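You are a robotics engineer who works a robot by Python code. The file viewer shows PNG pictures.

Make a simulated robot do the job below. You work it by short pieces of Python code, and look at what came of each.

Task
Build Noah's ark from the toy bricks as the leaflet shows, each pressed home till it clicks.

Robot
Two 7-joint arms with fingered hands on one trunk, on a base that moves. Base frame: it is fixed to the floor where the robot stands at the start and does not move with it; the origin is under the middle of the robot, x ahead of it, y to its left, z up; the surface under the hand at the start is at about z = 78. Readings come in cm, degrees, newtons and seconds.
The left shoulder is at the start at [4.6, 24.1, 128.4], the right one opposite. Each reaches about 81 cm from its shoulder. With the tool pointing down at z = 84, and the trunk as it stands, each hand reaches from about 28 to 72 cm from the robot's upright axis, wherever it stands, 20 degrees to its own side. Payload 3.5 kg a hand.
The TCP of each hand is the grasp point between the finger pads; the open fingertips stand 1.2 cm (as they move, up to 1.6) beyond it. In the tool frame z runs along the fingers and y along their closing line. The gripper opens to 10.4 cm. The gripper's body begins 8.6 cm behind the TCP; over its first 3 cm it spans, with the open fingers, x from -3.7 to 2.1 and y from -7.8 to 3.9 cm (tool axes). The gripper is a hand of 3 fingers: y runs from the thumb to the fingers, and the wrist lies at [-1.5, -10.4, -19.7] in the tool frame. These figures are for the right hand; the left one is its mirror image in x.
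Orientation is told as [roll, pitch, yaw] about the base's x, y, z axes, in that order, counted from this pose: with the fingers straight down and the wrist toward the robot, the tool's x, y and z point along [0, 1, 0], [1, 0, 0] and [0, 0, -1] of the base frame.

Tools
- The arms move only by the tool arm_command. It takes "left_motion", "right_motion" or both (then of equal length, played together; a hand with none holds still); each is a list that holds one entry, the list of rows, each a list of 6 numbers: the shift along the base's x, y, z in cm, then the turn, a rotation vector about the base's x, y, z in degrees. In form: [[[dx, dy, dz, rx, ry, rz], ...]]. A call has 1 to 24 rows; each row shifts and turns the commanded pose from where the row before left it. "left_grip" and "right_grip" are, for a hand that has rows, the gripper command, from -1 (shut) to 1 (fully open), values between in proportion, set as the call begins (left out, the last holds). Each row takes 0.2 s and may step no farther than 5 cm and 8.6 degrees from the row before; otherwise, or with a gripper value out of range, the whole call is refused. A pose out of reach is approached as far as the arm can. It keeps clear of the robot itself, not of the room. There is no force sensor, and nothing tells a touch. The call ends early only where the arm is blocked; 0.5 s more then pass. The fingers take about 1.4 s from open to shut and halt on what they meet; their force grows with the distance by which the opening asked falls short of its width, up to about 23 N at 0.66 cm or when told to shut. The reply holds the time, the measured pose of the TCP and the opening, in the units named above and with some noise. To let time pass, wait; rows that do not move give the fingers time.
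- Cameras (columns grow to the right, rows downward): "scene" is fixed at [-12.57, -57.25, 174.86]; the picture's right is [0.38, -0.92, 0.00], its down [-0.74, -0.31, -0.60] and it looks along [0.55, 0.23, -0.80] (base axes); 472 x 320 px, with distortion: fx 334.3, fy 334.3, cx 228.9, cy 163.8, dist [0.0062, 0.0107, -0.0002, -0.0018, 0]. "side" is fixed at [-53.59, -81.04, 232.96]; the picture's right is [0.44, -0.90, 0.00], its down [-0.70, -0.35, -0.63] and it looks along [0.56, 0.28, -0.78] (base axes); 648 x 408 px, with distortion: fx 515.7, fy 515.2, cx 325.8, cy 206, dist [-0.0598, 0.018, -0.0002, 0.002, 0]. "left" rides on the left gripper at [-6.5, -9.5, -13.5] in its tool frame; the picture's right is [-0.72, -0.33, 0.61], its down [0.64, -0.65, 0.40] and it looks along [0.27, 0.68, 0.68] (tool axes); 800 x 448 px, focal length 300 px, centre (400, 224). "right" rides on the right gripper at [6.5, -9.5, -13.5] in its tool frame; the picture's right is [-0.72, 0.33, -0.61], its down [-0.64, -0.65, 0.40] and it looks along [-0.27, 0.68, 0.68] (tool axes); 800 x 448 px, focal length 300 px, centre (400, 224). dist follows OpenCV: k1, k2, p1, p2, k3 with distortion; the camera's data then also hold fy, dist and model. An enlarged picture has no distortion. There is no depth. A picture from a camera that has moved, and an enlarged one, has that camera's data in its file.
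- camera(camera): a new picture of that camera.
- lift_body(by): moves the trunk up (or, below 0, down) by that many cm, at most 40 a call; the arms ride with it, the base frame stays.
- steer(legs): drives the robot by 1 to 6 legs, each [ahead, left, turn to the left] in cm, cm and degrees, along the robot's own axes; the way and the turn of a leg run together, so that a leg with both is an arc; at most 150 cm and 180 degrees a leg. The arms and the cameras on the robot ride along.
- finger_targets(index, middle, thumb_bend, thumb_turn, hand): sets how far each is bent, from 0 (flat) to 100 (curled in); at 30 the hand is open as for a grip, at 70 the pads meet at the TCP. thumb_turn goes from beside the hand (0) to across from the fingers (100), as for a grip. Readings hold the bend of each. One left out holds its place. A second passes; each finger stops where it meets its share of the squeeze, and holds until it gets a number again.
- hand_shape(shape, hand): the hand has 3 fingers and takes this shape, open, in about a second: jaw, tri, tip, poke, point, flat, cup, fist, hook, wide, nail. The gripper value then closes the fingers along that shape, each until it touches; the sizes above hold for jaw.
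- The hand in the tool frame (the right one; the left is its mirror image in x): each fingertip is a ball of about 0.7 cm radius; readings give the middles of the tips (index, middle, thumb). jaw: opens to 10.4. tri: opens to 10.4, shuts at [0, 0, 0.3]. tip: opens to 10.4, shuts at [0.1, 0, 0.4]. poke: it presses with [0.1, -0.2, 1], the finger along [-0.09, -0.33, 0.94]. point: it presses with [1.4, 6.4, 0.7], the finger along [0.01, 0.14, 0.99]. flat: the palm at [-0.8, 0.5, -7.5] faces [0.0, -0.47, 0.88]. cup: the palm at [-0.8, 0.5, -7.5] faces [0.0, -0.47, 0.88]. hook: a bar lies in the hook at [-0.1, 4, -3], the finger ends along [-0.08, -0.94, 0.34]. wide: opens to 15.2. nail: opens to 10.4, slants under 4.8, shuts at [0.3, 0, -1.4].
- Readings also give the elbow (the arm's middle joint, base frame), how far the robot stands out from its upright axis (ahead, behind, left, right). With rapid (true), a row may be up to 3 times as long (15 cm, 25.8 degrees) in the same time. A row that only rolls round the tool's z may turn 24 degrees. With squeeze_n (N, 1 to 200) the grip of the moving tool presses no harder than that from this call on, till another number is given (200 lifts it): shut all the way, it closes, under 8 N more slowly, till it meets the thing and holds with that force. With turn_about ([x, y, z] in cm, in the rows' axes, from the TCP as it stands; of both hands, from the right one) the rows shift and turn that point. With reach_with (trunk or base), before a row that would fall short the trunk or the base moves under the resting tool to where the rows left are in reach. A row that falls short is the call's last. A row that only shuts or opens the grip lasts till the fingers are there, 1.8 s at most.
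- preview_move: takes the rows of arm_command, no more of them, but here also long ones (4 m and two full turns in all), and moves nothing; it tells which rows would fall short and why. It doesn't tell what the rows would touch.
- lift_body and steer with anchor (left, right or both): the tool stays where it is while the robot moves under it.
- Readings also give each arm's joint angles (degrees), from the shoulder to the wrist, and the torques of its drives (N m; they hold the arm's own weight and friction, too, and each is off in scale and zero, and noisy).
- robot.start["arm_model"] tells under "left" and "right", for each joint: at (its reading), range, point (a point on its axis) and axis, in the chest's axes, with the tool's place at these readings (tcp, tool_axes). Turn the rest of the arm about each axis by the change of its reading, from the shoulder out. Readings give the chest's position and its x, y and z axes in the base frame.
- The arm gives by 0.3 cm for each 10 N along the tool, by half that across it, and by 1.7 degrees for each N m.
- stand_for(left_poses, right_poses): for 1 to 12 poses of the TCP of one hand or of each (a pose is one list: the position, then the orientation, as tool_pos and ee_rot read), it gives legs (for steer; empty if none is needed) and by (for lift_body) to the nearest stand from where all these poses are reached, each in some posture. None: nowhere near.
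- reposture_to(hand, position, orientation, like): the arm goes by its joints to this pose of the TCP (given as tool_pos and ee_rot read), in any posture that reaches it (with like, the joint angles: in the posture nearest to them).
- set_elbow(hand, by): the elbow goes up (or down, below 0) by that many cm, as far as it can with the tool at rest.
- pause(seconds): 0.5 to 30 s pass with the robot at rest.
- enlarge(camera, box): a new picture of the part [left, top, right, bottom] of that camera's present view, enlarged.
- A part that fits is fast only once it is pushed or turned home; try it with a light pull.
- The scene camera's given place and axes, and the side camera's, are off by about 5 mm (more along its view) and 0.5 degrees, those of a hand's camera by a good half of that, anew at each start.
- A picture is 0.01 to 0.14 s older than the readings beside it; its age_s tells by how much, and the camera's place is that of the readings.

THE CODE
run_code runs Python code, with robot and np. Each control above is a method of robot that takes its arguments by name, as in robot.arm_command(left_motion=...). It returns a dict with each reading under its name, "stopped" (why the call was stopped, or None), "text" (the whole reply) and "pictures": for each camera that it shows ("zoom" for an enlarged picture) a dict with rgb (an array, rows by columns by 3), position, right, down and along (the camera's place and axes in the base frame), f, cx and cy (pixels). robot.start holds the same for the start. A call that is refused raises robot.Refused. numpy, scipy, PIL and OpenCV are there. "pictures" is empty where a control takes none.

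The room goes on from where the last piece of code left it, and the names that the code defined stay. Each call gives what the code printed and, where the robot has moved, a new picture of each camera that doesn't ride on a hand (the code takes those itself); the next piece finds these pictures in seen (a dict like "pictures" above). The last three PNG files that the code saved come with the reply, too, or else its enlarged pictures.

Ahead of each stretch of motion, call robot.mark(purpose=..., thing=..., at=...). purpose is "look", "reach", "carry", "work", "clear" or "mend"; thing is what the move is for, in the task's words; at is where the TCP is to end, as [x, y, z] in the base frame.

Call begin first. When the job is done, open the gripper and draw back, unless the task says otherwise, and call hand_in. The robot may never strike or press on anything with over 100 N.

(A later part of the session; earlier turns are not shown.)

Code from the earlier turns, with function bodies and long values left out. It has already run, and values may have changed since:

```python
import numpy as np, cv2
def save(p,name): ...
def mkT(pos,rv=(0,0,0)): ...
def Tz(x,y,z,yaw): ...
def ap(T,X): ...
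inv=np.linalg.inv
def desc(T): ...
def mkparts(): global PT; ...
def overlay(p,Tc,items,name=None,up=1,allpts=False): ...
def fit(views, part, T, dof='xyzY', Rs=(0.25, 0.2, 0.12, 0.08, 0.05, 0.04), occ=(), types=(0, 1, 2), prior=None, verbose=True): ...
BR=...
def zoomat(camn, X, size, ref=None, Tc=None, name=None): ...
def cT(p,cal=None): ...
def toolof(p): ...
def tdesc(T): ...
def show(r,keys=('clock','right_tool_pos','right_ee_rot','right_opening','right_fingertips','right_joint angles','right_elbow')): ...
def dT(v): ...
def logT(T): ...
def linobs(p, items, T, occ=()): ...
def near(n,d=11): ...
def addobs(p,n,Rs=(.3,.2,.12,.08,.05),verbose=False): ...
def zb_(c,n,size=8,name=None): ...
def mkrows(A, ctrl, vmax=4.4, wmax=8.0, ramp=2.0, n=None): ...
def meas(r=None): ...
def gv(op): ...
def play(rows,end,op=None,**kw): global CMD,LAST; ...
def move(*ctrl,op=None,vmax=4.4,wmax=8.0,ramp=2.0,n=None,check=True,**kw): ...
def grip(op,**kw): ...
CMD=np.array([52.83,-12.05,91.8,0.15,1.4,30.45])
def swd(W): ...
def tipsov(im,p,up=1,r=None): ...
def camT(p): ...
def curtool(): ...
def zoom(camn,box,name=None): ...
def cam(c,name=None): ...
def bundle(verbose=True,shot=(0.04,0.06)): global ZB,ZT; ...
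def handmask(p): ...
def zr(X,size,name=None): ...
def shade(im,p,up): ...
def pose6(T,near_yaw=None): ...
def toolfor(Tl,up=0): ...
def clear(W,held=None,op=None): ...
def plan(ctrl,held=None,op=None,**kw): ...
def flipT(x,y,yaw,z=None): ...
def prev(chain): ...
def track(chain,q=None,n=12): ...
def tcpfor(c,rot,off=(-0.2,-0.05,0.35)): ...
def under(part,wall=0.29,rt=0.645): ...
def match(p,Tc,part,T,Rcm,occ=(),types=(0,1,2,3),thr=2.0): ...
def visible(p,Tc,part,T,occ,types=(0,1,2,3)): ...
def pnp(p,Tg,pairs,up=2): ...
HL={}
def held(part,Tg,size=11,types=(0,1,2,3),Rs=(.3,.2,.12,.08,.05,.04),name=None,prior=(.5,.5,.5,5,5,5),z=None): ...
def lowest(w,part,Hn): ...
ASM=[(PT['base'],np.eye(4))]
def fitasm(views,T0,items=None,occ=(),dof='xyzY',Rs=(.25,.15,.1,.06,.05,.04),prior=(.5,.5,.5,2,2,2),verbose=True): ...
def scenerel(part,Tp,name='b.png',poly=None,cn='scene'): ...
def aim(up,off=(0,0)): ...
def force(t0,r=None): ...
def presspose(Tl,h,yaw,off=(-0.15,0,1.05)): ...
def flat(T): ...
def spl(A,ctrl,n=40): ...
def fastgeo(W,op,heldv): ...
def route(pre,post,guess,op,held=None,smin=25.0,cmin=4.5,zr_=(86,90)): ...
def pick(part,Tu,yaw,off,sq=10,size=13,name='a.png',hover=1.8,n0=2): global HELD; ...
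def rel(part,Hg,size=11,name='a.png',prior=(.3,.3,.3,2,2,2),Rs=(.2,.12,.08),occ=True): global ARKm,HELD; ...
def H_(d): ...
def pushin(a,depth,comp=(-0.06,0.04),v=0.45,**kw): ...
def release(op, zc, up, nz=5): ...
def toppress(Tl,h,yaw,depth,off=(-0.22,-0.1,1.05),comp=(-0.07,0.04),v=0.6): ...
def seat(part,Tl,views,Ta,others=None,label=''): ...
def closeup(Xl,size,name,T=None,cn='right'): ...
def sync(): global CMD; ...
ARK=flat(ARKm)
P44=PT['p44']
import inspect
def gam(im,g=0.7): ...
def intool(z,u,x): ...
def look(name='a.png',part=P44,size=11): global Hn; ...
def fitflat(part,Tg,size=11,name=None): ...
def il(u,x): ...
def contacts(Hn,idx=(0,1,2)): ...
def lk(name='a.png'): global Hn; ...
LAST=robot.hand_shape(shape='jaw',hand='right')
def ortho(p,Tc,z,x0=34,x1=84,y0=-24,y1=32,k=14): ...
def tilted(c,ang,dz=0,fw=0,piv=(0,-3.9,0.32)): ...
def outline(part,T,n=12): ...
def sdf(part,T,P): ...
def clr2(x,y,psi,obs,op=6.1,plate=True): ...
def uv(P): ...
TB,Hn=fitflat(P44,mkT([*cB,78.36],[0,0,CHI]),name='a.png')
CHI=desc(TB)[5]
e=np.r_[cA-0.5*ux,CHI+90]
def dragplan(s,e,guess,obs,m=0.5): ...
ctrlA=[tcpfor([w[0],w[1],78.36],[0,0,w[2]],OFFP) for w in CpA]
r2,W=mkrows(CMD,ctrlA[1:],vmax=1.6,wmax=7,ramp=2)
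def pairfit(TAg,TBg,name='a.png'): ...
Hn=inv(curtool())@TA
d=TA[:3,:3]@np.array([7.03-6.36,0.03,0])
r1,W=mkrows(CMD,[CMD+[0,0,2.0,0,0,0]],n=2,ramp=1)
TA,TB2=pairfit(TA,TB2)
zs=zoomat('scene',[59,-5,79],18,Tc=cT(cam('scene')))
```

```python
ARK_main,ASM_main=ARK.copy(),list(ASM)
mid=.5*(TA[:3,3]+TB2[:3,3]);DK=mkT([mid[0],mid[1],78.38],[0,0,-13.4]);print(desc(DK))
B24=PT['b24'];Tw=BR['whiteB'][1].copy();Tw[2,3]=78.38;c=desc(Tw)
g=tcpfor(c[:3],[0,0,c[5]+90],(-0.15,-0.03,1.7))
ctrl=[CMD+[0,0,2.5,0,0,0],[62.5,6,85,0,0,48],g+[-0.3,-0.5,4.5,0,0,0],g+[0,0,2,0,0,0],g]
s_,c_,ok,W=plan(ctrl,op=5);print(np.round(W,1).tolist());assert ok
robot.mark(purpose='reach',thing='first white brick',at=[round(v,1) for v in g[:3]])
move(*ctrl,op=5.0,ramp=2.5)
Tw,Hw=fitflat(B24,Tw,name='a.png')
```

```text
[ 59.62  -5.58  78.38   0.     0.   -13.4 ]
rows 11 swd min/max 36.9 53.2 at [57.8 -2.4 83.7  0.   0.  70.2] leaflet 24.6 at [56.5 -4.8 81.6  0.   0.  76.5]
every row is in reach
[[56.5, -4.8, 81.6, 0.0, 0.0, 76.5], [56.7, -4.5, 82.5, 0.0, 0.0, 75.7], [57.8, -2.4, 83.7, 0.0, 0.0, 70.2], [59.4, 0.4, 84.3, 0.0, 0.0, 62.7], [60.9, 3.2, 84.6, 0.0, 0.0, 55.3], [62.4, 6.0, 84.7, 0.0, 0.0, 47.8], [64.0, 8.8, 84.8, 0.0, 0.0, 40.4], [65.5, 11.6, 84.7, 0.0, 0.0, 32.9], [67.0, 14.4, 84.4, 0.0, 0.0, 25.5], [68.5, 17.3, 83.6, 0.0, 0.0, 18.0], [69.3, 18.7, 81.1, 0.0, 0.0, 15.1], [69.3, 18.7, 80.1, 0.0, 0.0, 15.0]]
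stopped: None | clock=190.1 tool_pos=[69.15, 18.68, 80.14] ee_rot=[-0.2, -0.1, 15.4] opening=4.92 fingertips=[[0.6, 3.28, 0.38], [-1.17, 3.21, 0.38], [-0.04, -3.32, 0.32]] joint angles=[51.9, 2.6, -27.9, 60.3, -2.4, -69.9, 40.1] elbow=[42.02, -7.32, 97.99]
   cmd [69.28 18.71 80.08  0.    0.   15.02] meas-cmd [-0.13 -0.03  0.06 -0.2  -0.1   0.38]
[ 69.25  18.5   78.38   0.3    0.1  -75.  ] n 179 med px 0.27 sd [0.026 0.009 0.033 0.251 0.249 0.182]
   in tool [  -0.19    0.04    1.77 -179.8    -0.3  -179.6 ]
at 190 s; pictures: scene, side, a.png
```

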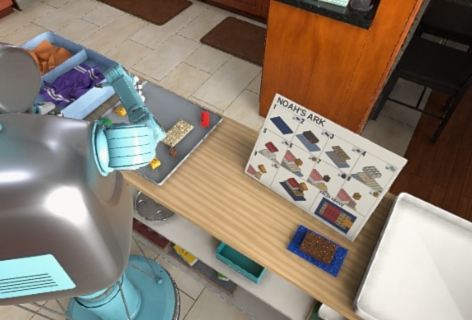

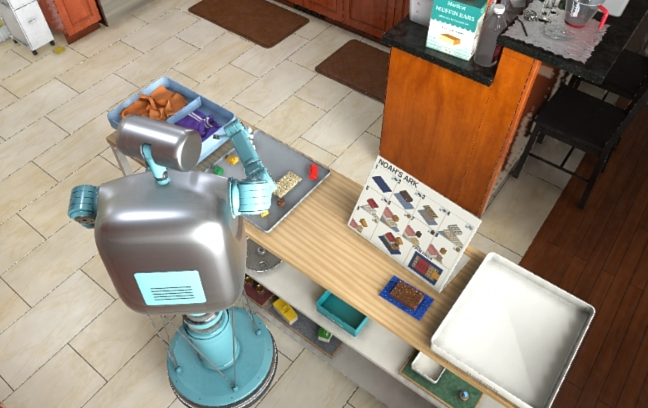

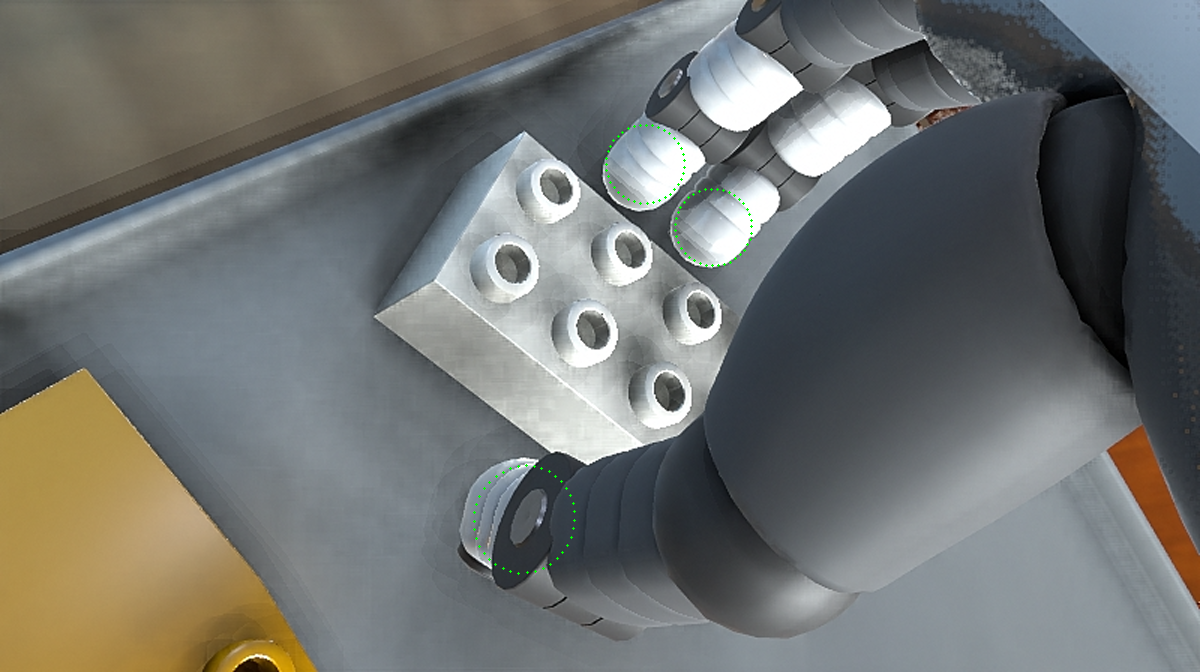

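```python
zs=zoomat('scene',[59.6,-5.5,79],14,Tc=cT(cam('scene')));save(cv2.resize(zs['rgb'],None,fx=3,fy=3,interpolation=cv2.INTER_CUBIC),'b.png')
Ta_=fit([(zs,cT(zs))],P44,DK@Tz(-3.2,0,0,0),dof='xyY',Rs=(.3,.2,.12,.08),occ=[(P44,DK@Tz(3.2,0,0,0))]);Tb_=fit([(zs,cT(zs))],P44,DK@Tz(3.2,0,0,0),dof='xyY',Rs=(.3,.2,.12,.08),occ=[(P44,Ta_)]);print(desc(inv(Ta_)@Tb_))
r1,W=mkrows(CMD,[CMD+[0,0,-0.15,0,0,0]],n=1,ramp=.5);play(r1+[[0.]*6]*4,W[-1],0,squeeze_n=6)
HELD=held(B24,Tw,11,prior=(.3,.3,.3,3,3,3))
robot.mark(purpose='carry',thing='first white brick',at=[57.8,-6.6,81.1])
move(CMD+[0,0,3.5,0,0,0],vmax=2,ramp=1.5)
HELD=held(B24,curtool()@HELD,11,name='a.png',prior=(.3,.3,.3,3,3,3))
```

```text
[ 56.41  -4.87  78.38   0.     0.   -13.85] n 384 med px 0.28 sd [0.009 0.01  0.212]
[ 62.64  -6.3   78.38   0.     0.   -13.21] n 412 med px 0.25 sd [0.009 0.009 0.196]
[6.39 0.1  0.   0.   0.   0.64]
stopped: None | clock=191.5 tool_pos=[69.23, 18.75, 80.04] ee_rot=[-0.2, -0.1, 15.5] opening=2.64 fingertips=[[0.61, 2.03, 0.36], [-1.05, 2.02, 0.34], [0.03, -2.23, 0.26]] joint angles=[51.8, 2.6, -27.9, 60.0, -2.5, -69.6, 40.1] elbow=[42.02, -7.32, 97.99]
   cmd [69.28 18.71 79.93  0.    0.   15.02] meas-cmd [-0.05  0.04  0.11 -0.2  -0.1   0.48]
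[ 69.14  18.52  78.52  -0.49  -0.07 -74.45] n 121 med px 0.24 sd [0.035 0.01  0.056 0.317 0.343 0.222]
   in tool [ -0.19  -0.15   1.52 179.41  -0.13 179.95]
stopped: None | clock=192.7 tool_pos=[69.16, 18.75, 83.4] ee_rot=[-0.2, -0.1, 15.4] opening=2.66 fingertips=[[0.61, 2.03, 0.36], [-1.09, 2.0, 0.37], [0.03, -2.23, 0.26]] joint angles=[53.5, 3.8, -28.4, 65.1, -0.5, -75.5, 39.4] elbow=[42.56, -7.31, 98.72]
   cmd [69.28 18.71 83.43  0.    0.   15.02] meas-cmd [-0.12  0.04 -0.03 -0.2  -0.1   0.38]
[ 69.03  18.53  81.86  -0.78   0.18 -74.52] n 123 med px 0.33 sd [0.04  0.009 0.061 0.332 0.419 0.278]
   in tool [ -0.17  -0.18   1.54 179.12  -0.38 179.92]
at 193 s; pictures: scene, side, b.png, a.png
```

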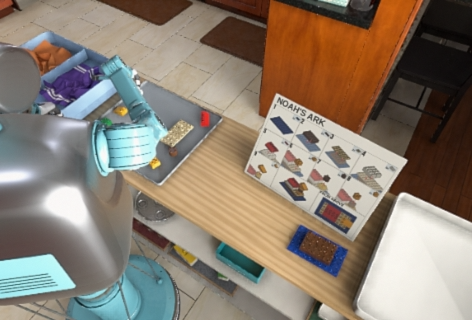

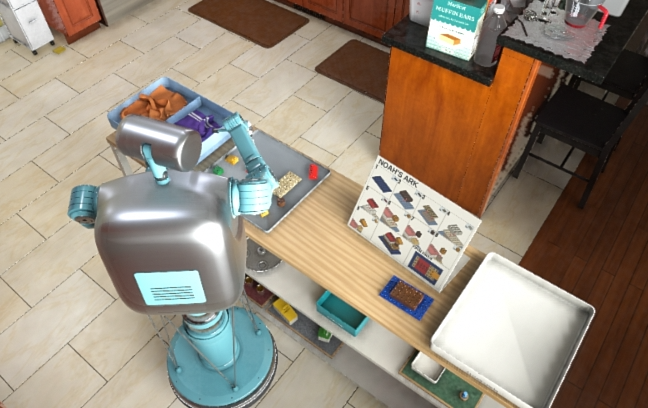

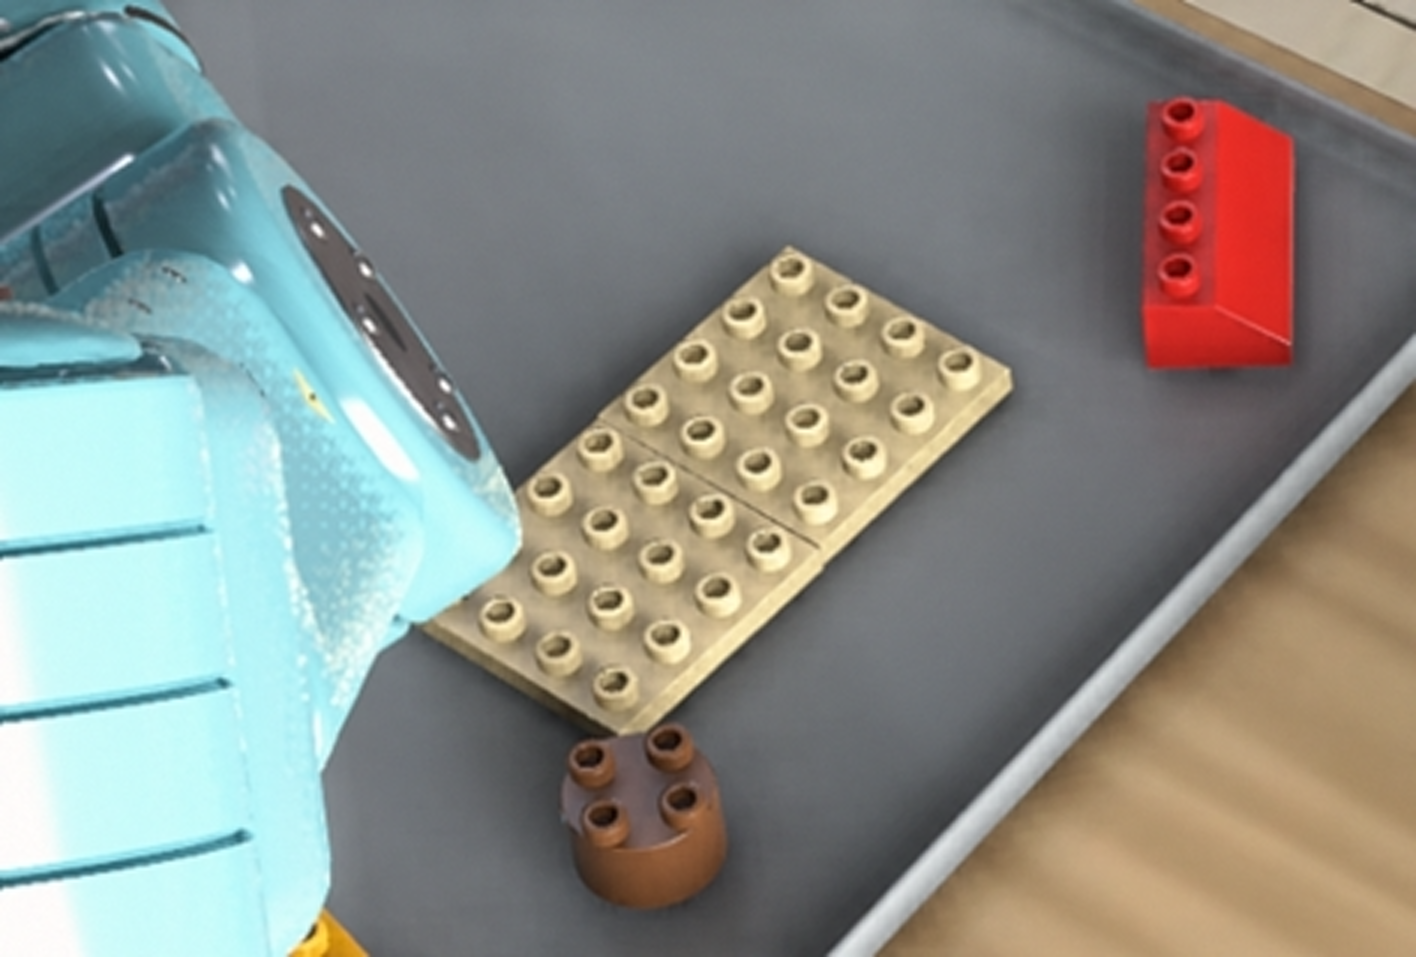

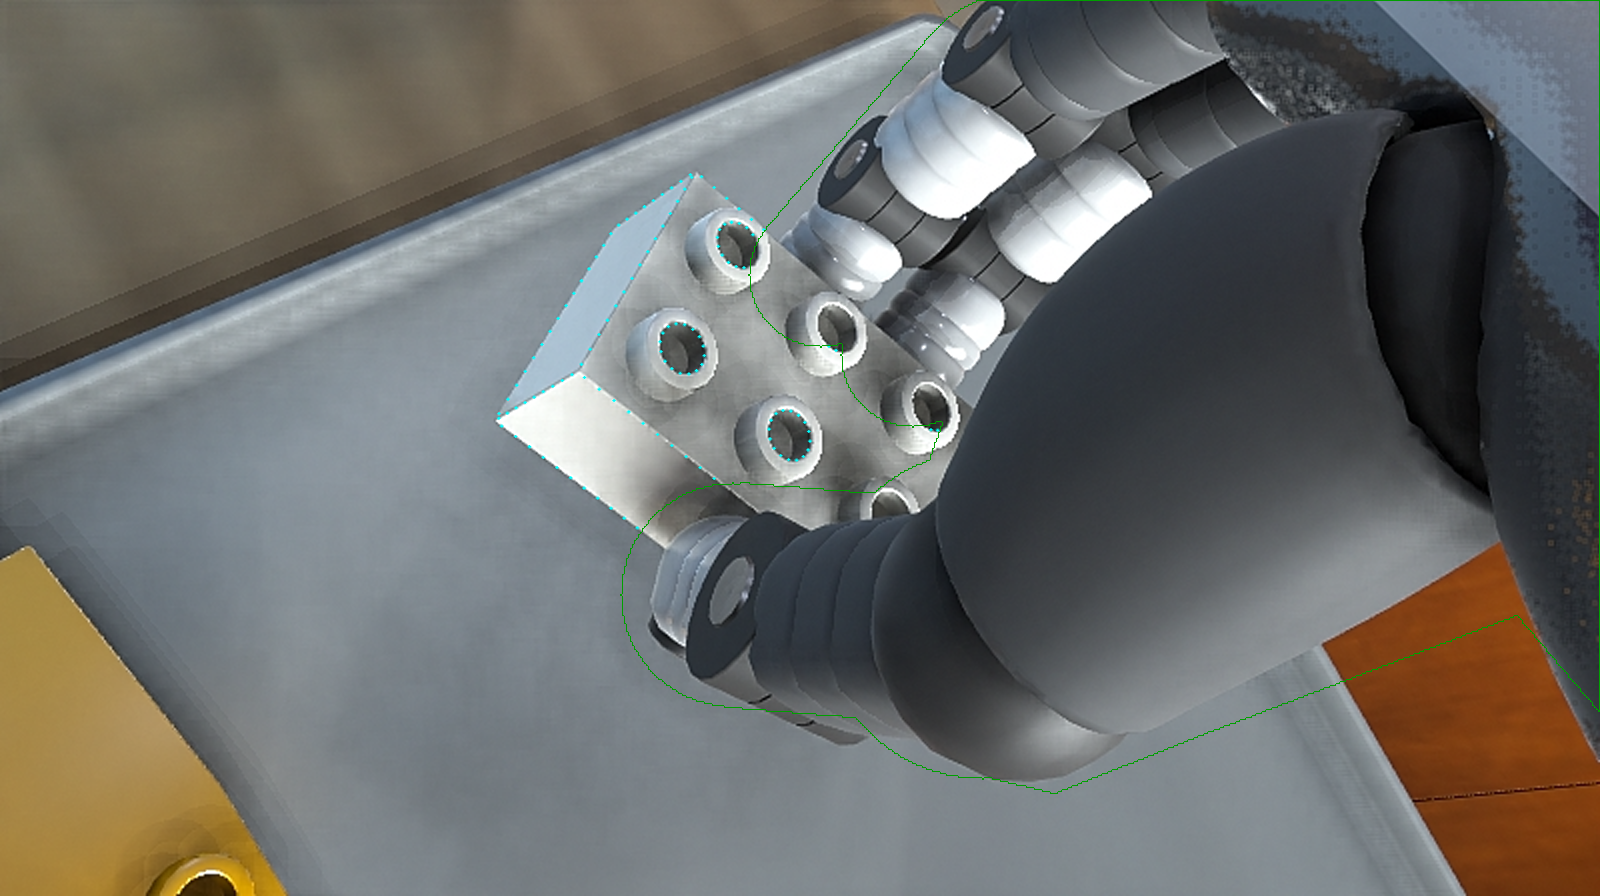

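```python
ARK=DK.copy();PLm,PLp=(P44,Tz(-3.2,0,0,0)),(P44,Tz(3.2,0,0,0));ASM=[PLm,PLp];TGT=Tz(-1.6,-1.6,0.64,0)
print(desc(TGT));h=toolfor(TGT,1.2);print(h)
ctrl=[[66.5,12,84,0,0,30],h+[1.5,3.5,3.2,0,0,-8],h+[0,0,1.6,0,0,0],h]
s_,c_,ok,W=plan(ctrl,held=(B24,HELD));print([np.round(np.r_[w[:2],lowest(w,B24,HELD)[0]],1).tolist() for w in W]);assert ok
move(*ctrl,ramp=2.5)
Rl=rel(B24,HELD)
```

```text
[-1.6  -1.6   0.64  0.    0.    0.  ]
[57.55040493 -6.56332726 81.76042432 -0.37424903 -0.88259542 76.51841759]
rows 10 swd min/max 37.4 52.2 at [58.8 -3.9 83.9 -0.3 -0.8 70. ] leaflet 22.7 at [57.6 -6.6 81.8 -0.4 -0.9 76.5]
every row is in reach
[[69.3, 18.7, 81.8], [68.9, 17.8, 81.9], [67.8, 15.3, 82.1], [66.3, 12.0, 82.4], [64.8, 8.7, 82.6], [63.3, 5.6, 82.7], [61.8, 2.4, 82.8], [60.3, -0.7, 82.7], [58.8, -3.9, 82.4], [57.7, -6.3, 81.2], [57.6, -6.6, 80.2]]
stopped: None | clock=195.3 tool_pos=[57.55, -6.66, 81.74] ee_rot=[-0.4, -1.1, 76.9] opening=2.66 fingertips=[[0.61, 2.03, 0.36], [-1.09, 2.0, 0.37], [0.03, -2.23, 0.26]] joint angles=[9.8, 54.5, -9.8, 109.6, 71.1, -60.8, -28.9] elbow=[37.78, -37.73, 100.54]
   cmd [57.55 -6.56 81.76 -0.37 -0.88 76.52] meas-cmd [-0.   -0.1  -0.02 -0.03 -0.22  0.38]
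[ 57.7   -6.86  80.16  -0.32  -0.12 -13.4 ] n 122 med px 0.24 sd [0.021 0.032 0.057 0.429 0.349 0.207]
   ark [ 59.6   -5.66  78.36   0.33  -0.49 -13.46] n 531 med 0.43 sd [0.011 0.014 0.018 0.171 0.224 0.113]
   held [  -0.18   -0.19    1.58  178.57   -0.28 -179.7 ] 
   REL [-1.55 -1.6   1.82 -0.65  0.38  0.06] target [-1.6  -1.6   0.64  0.    0.    0.  ]
at 195 s; pictures: scene, side, a.png
```

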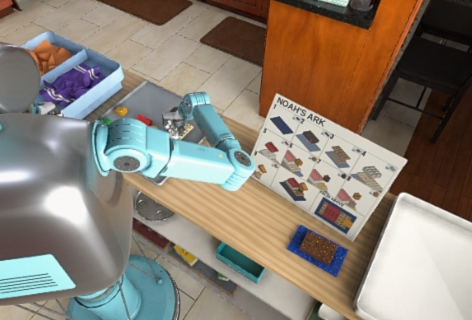

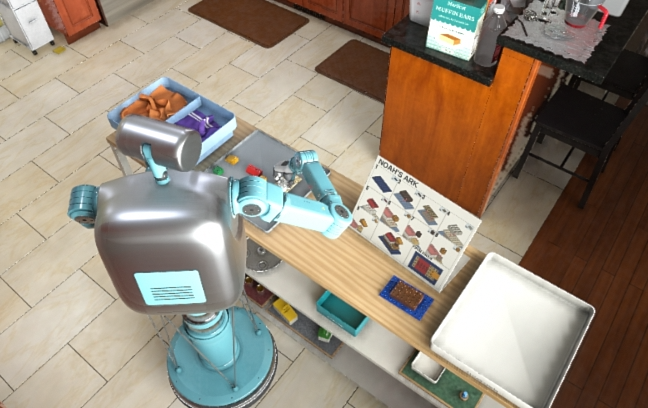

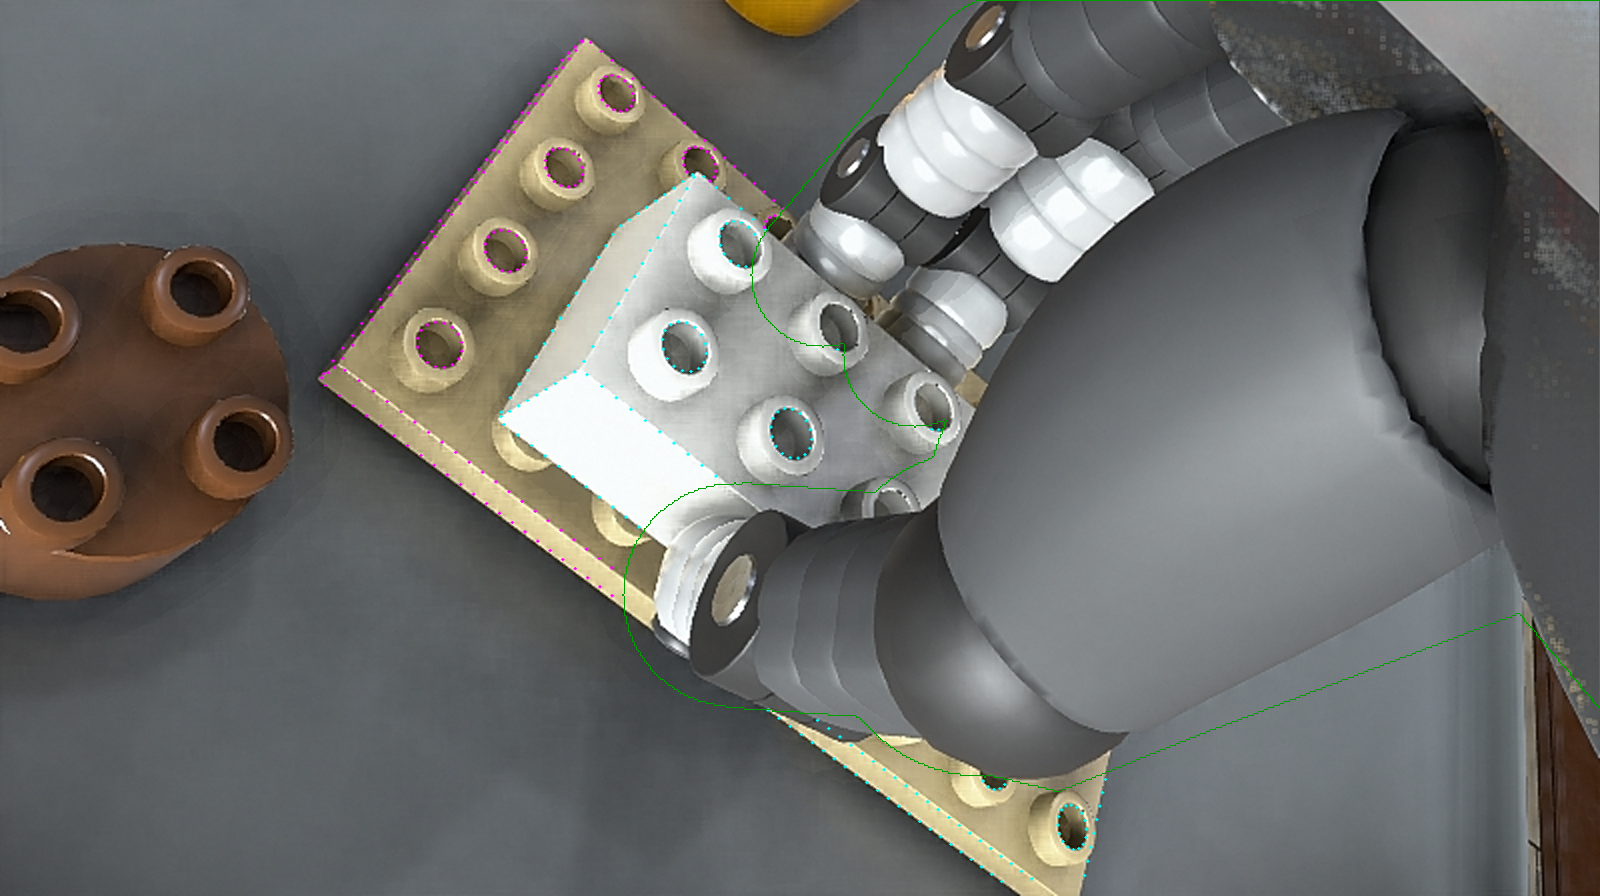

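```python
ARKm=mkT(ARKm[:3,3],[0,0,desc(ARKm)[5]])
a=aim(0.55);move(a,vmax=0.5,ramp=1);t0=LAST['right_joint torques']
Rl=rel(B24,HELD)
```

```text
stopped: None | clock=196.2 tool_pos=[57.52, -6.58, 81.24] ee_rot=[-0.4, -1.0, 76.9] opening=2.66 fingertips=[[0.61, 2.03, 0.36], [-1.09, 2.0, 0.37], [0.03, -2.23, 0.26]] joint angles=[9.5, 54.1, -10.1, 109.1, 70.7, -60.4, -29.2] elbow=[37.35, -37.58, 100.2]
   cmd [57.52 -6.56 81.15 -0.26 -1.21 76.46] meas-cmd [ 0.   -0.02  0.09 -0.14  0.21  0.44]
[ 57.67  -6.79  79.67  -0.29  -0.14 -13.41] n 124 med px 0.26 sd [0.022 0.035 0.055 0.435 0.315 0.21 ]
   ark [ 59.63  -5.55  78.41   0.39  -0.48 -13.4 ] n 506 med 0.43 sd [0.011 0.016 0.018 0.182 0.233 0.12 ]
   held [  -0.18   -0.2     1.57  178.71   -0.25 -179.69] 
   REL [-1.61 -1.65  1.29 -0.68  0.34 -0.02] target [-1.6  -1.6   0.64  0.    0.    0.  ]
at 196 s; pictures: scene, side, a.png
```

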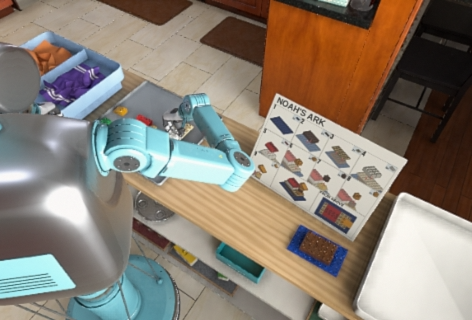

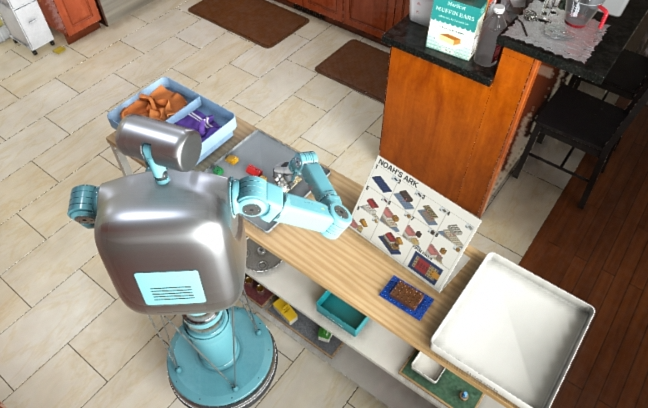

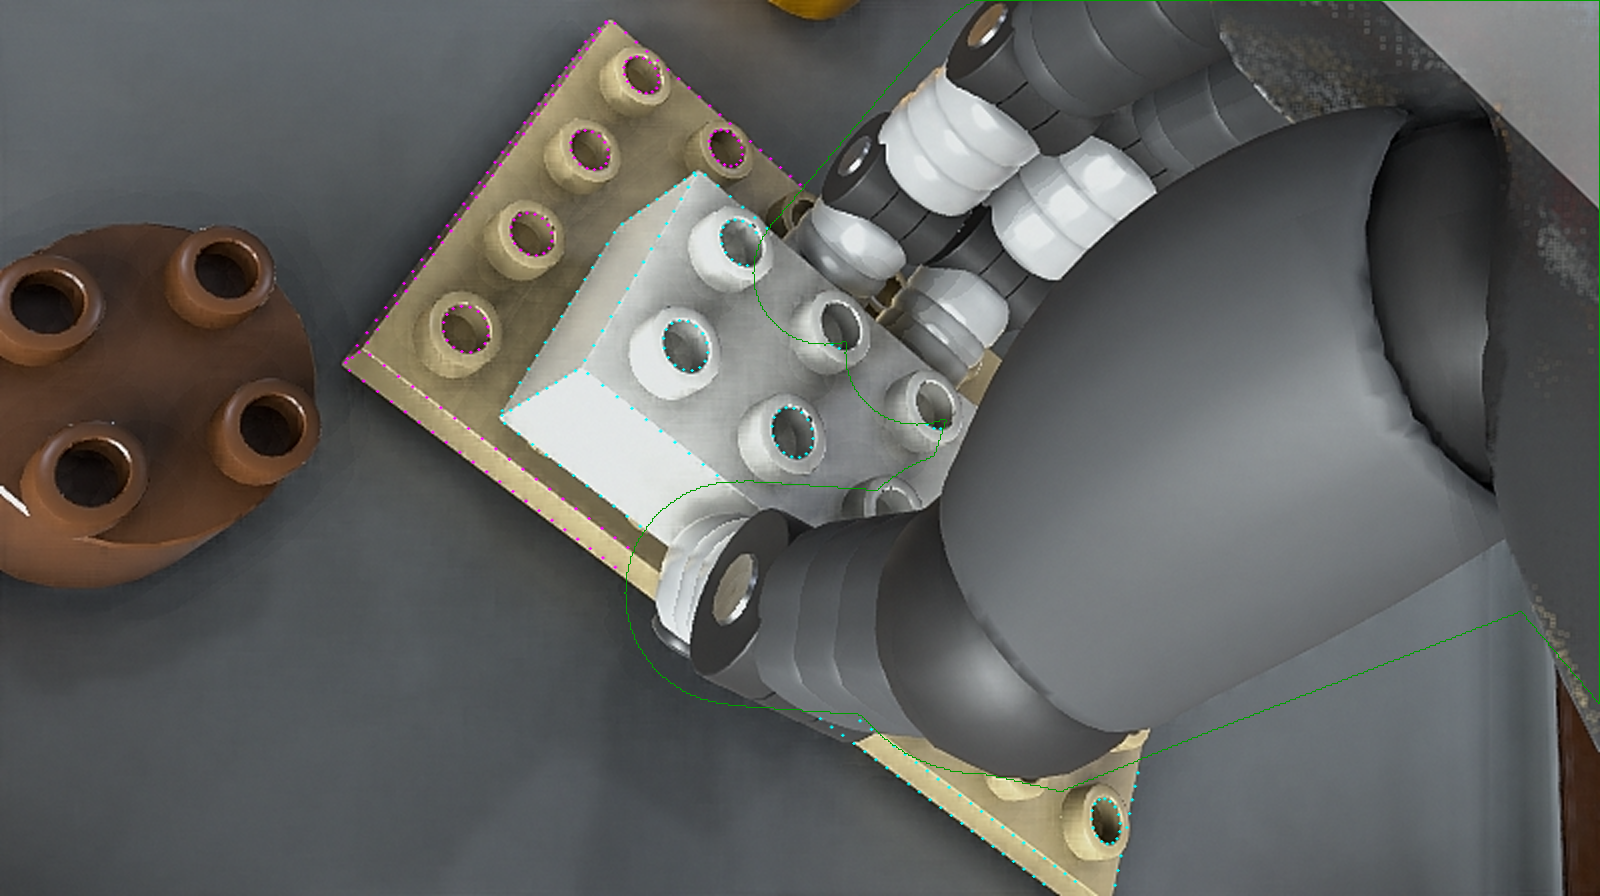

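```python
ARKm=mkT(ARKm[:3,3],[0,0,desc(ARKm)[5]])
a=aim(0.42,(0,0.02));a[3:5]=CMD[3:5];A0=a.copy();pushin(a,0.55,comp=(0,0))
Rl=rel(B24,HELD)
```

```text
stopped: None | clock=197.7 tool_pos=[57.46, -6.47, 80.77] ee_rot=[-0.5, -1.3, 76.7] opening=2.53 fingertips=[[0.56, 1.95, 0.43], [-1.07, 1.9, 0.4], [0.21, -2.33, 0.41]] joint angles=[9.2, 53.6, -10.2, 108.5, 70.5, -59.5, -30.0] elbow=[37.48, -38.04, 100.13]
   cmd [57.56 -6.5  80.4  -0.26 -1.21 76.47] meas-cmd [-0.1   0.03  0.37 -0.24 -0.09  0.23]
   force (array([ 0.9,  0.3, -7.5]), -6.8)
[ 57.53  -6.72  79.31   0.14  -0.14 -15.24] n 122 med px 0.19 sd [0.02  0.032 0.051 0.432 0.323 0.202]
   ark [ 59.51  -5.56  78.35  -0.01  -0.07 -14.99] n 487 med 0.32 sd [0.009 0.013 0.015 0.14  0.149 0.084]
   held [  -0.12   -0.26    1.46  178.83   -0.31 -178.06] 
   REL [-1.6  -1.62  0.96  0.15 -0.08 -0.25] target [-1.6  -1.6   0.64  0.    0.    0.  ]
at 198 s; pictures: scene, side, a.png
```

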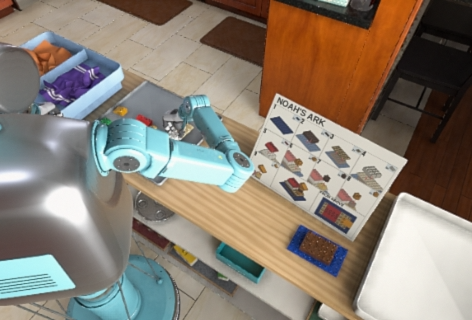

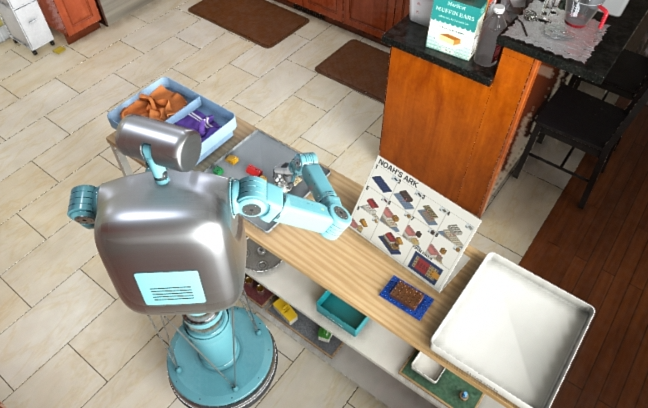

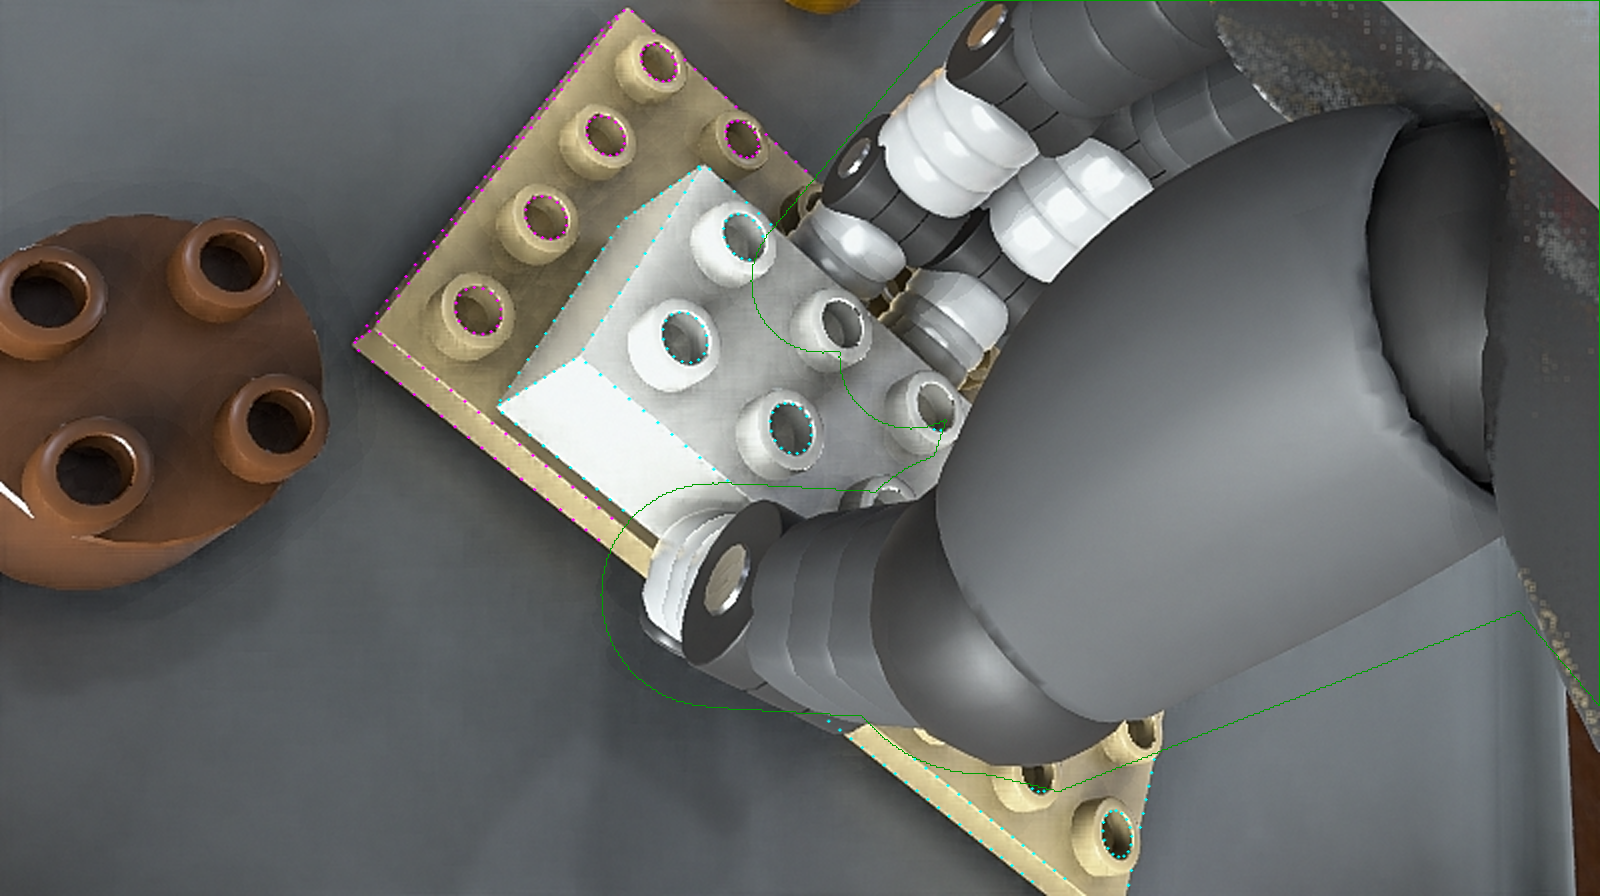

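```python
ARK=mkT([ARKm[0,3],ARKm[1,3],78.37],[0,0,desc(ARKm)[5]])
pp=presspose(TGT,1.89,90,(-0.22,-0.1,1.05));print(pp)
robot.mark(purpose='work',thing='first white brick',at=[round(v,1) for v in pp[:3]])
release(4.3,80.75,[np.r_[A0[:2],82.4,CMD[3:]],pp+[0,0,0.9,0,0,0]],nz=2)
grip(0,squeeze_n=200);t0=LAST['right_joint torques']
cam('right');z=zr(ap(ARK@TGT,[0,0,1]),11);T=fit([(z,cT(z))],B24,ARK@Tz(0,0,.33,0)@TGT,dof='xyzY',Rs=(.2,.12,.08,.05),types=(0,1,2));Ta=fitasm([(z,cT(z))],ARK,occ=[(B24,T)]);print(desc(inv(Ta)@T),'in tool',desc(inv(curtool())@T))
save(overlay(z,cT(z),[(B24,T)]+[(q,Ta@Tl) for q,Tl in ASM],None,2),'a.png')
```

```text
[57.35933416 -6.54132961 82.355       0.          0.         75.01      ]
stopped: None | clock=198.4 tool_pos=[57.46, -6.53, 80.79] ee_rot=[-0.4, -1.3, 76.7] opening=2.85 fingertips=[[0.57, 1.9, 0.33], [-1.07, 1.9, 0.4], [0.13, -2.25, 0.33]] joint angles=[9.2, 53.7, -10.2, 108.8, 70.4, -59.6, -29.7] elbow=[37.48, -38.04, 100.13]
   cmd [57.56 -6.5  80.75 -0.26 -1.21 76.47] meas-cmd [-0.1  -0.03  0.04 -0.14 -0.09  0.23]
stopped: None | clock=200.6 tool_pos=[57.06, -6.5, 83.23] ee_rot=[-0.2, -0.1, 75.5] opening=4.28 fingertips=[[0.54, 2.82, 0.35], [-1.12, 2.93, 0.41], [-0.06, -2.93, 0.37]] joint angles=[10.1, 55.8, -9.1, 112.4, 70.1, -62.6, -24.2] elbow=[37.77, -38.17, 101.02]
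   cmd [57.36 -6.54 83.26  0.    0.   75.01] meas-cmd [-0.3   0.04 -0.03 -0.2  -0.1   0.49]
stopped: None | clock=203.0 tool_pos=[57.05, -6.51, 83.2] ee_rot=[-0.1, -0.1, 75.5] opening=0.0 fingertips=[[0.4, 0.5, 0.28], [-1.13, 0.12, 0.32], [-0.17, -0.33, 0.22]] joint angles=[10.1, 55.8, -9.2, 112.4, 70.2, -62.6, -24.3] elbow=[37.77, -38.17, 101.02]
   cmd [57.36 -6.54 83.26  0.    0.   75.01] meas-cmd [-0.31  0.03 -0.06 -0.1  -0.1   0.49]
[ 57.43  -6.64  79.33   0.     0.   -15.02] n 165 med px 0.27 sd [0.016 0.017 0.041 0.126]
   ark [ 59.38  -5.5   78.41   0.     0.   -14.89] n 307 med 0.34 sd [0.007 0.008 0.015 0.059]
[-1.6  -1.6   0.92  0.    0.   -0.13] in tool [  -0.39   -0.04    3.87  179.9    -0.1  -179.48]
at 203 s; pictures: scene, side, a.png
```

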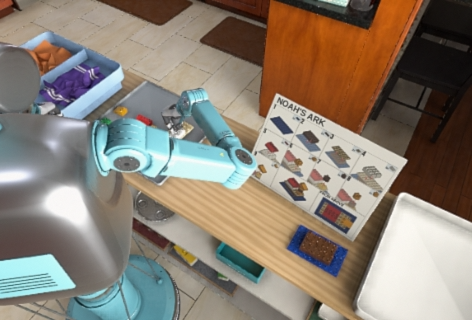

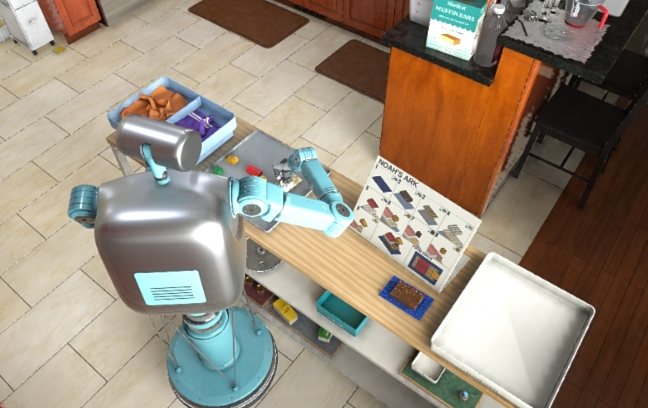

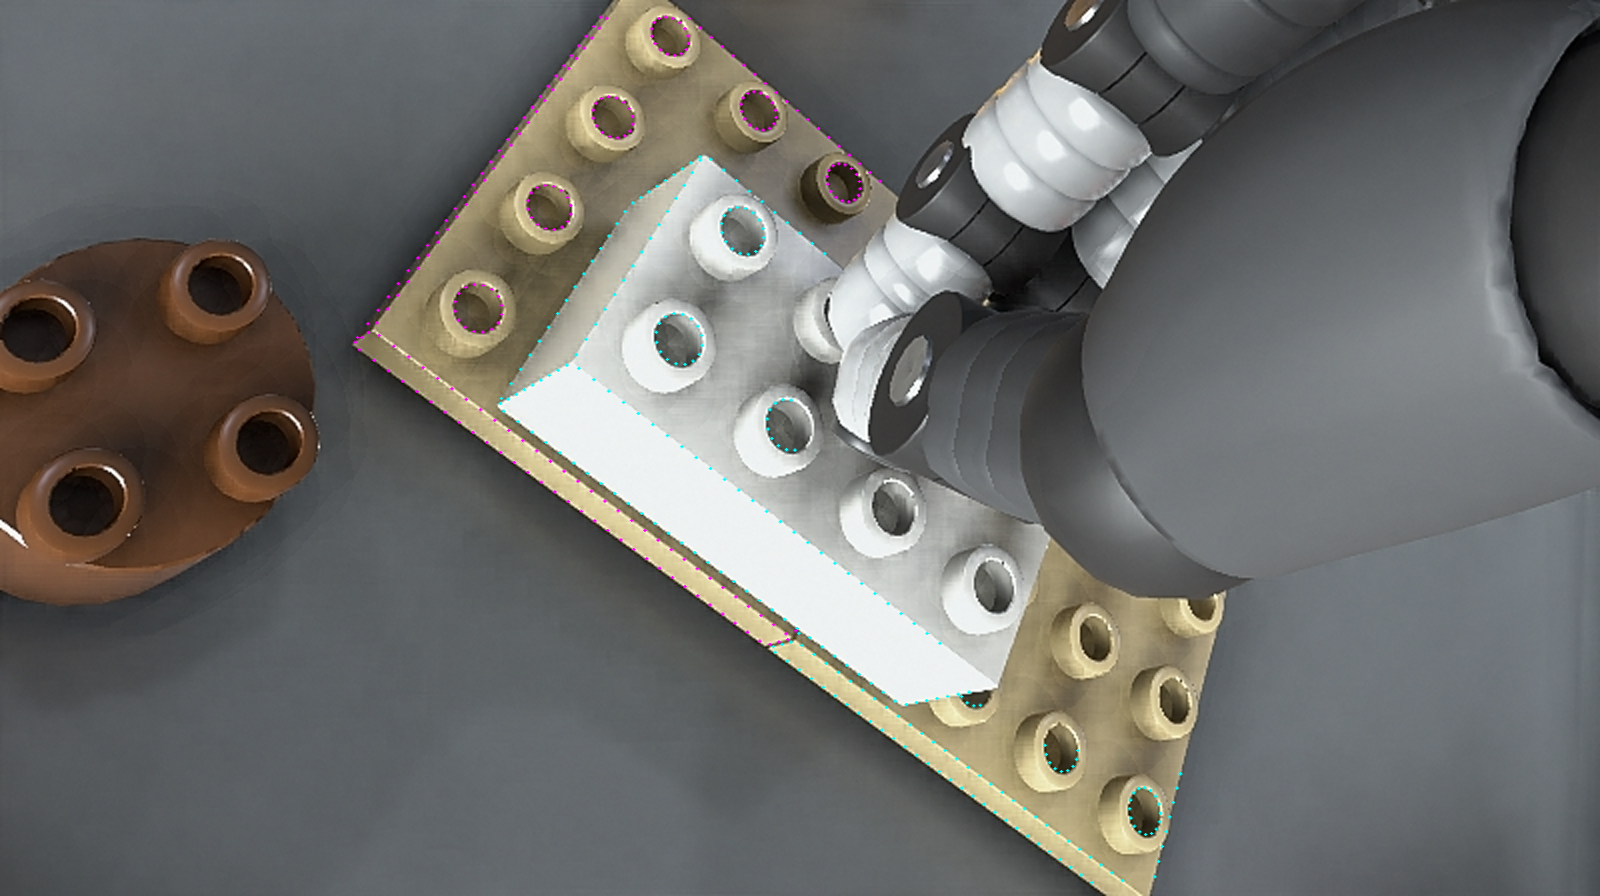

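```python
ARK=mkT([Ta[0,3],Ta[1,3],78.38],[0,0,desc(Ta)[5]])
a=toppress(TGT,1.89,90,2.1,off=(-0.15,-0.1,1.05),comp=(0,0))
def seatcheck(part,Tl,name='a.png',size=11,others=None,flat=True):
    global ARKm
    cam('right');z=zr(ap(ARK@Tl,[0,0,1]),size);z2=zr(ap(ARK@Tl,[0,0,0]),20);HL['z']=z;items=ASM if others is None else others
    Ta=fitasm([(z,cT(z)),(z2,cT(z2))],ARK,items=items,occ=[(part,ARK@Tl)],dof='xyzRPY',prior=(.5,.5,.5,.15,.15,2));ARKm=Ta
    g=seat(part,Tl,[(z,cT(z))],Ta,others=items);save(cv2.resize(z['rgb'],None,fx=2,fy=2,interpolation=cv2.INTER_CUBIC),name);print('   in tool',desc(inv(curtool())@Ta@Tl));return g
g_=seatcheck(B24,TGT)
```

```text
stopped: None | clock=205.0 tool_pos=[57.79, -5.88, 82.44] ee_rot=[-0.2, -1.8, 74.9] opening=0.0 fingertips=[[0.58, 0.08, 0.19], [-1.26, 0.02, 0.24], [-0.2, -0.24, 0.24]] joint angles=[10.8, 54.1, -10.1, 109.8, 69.9, -60.5, -26.0] elbow=[37.57, -37.52, 100.36]
   cmd [57.62 -6.54 80.26  0.1   0.1  74.62] meas-cmd [ 0.17  0.66  2.17 -0.3  -1.9   0.28]
   force (array([  1.5,  -1.9, -40.8]), -40.5)
   ark [ 59.56  -5.55  78.36  -0.01   0.04 -14.88] n 670 med 0.35 sd [0.008 0.009 0.014 0.133 0.151 0.078]
   seat  [-1.6  -1.6   0.7  -5.05 -0.21  0.01] gap min/max [-0.019  0.139]
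   in tool [ -0.02  -0.93   3.42 178.19  -0.24 179.79]
at 205 s; pictures: scene, side, a.png
```

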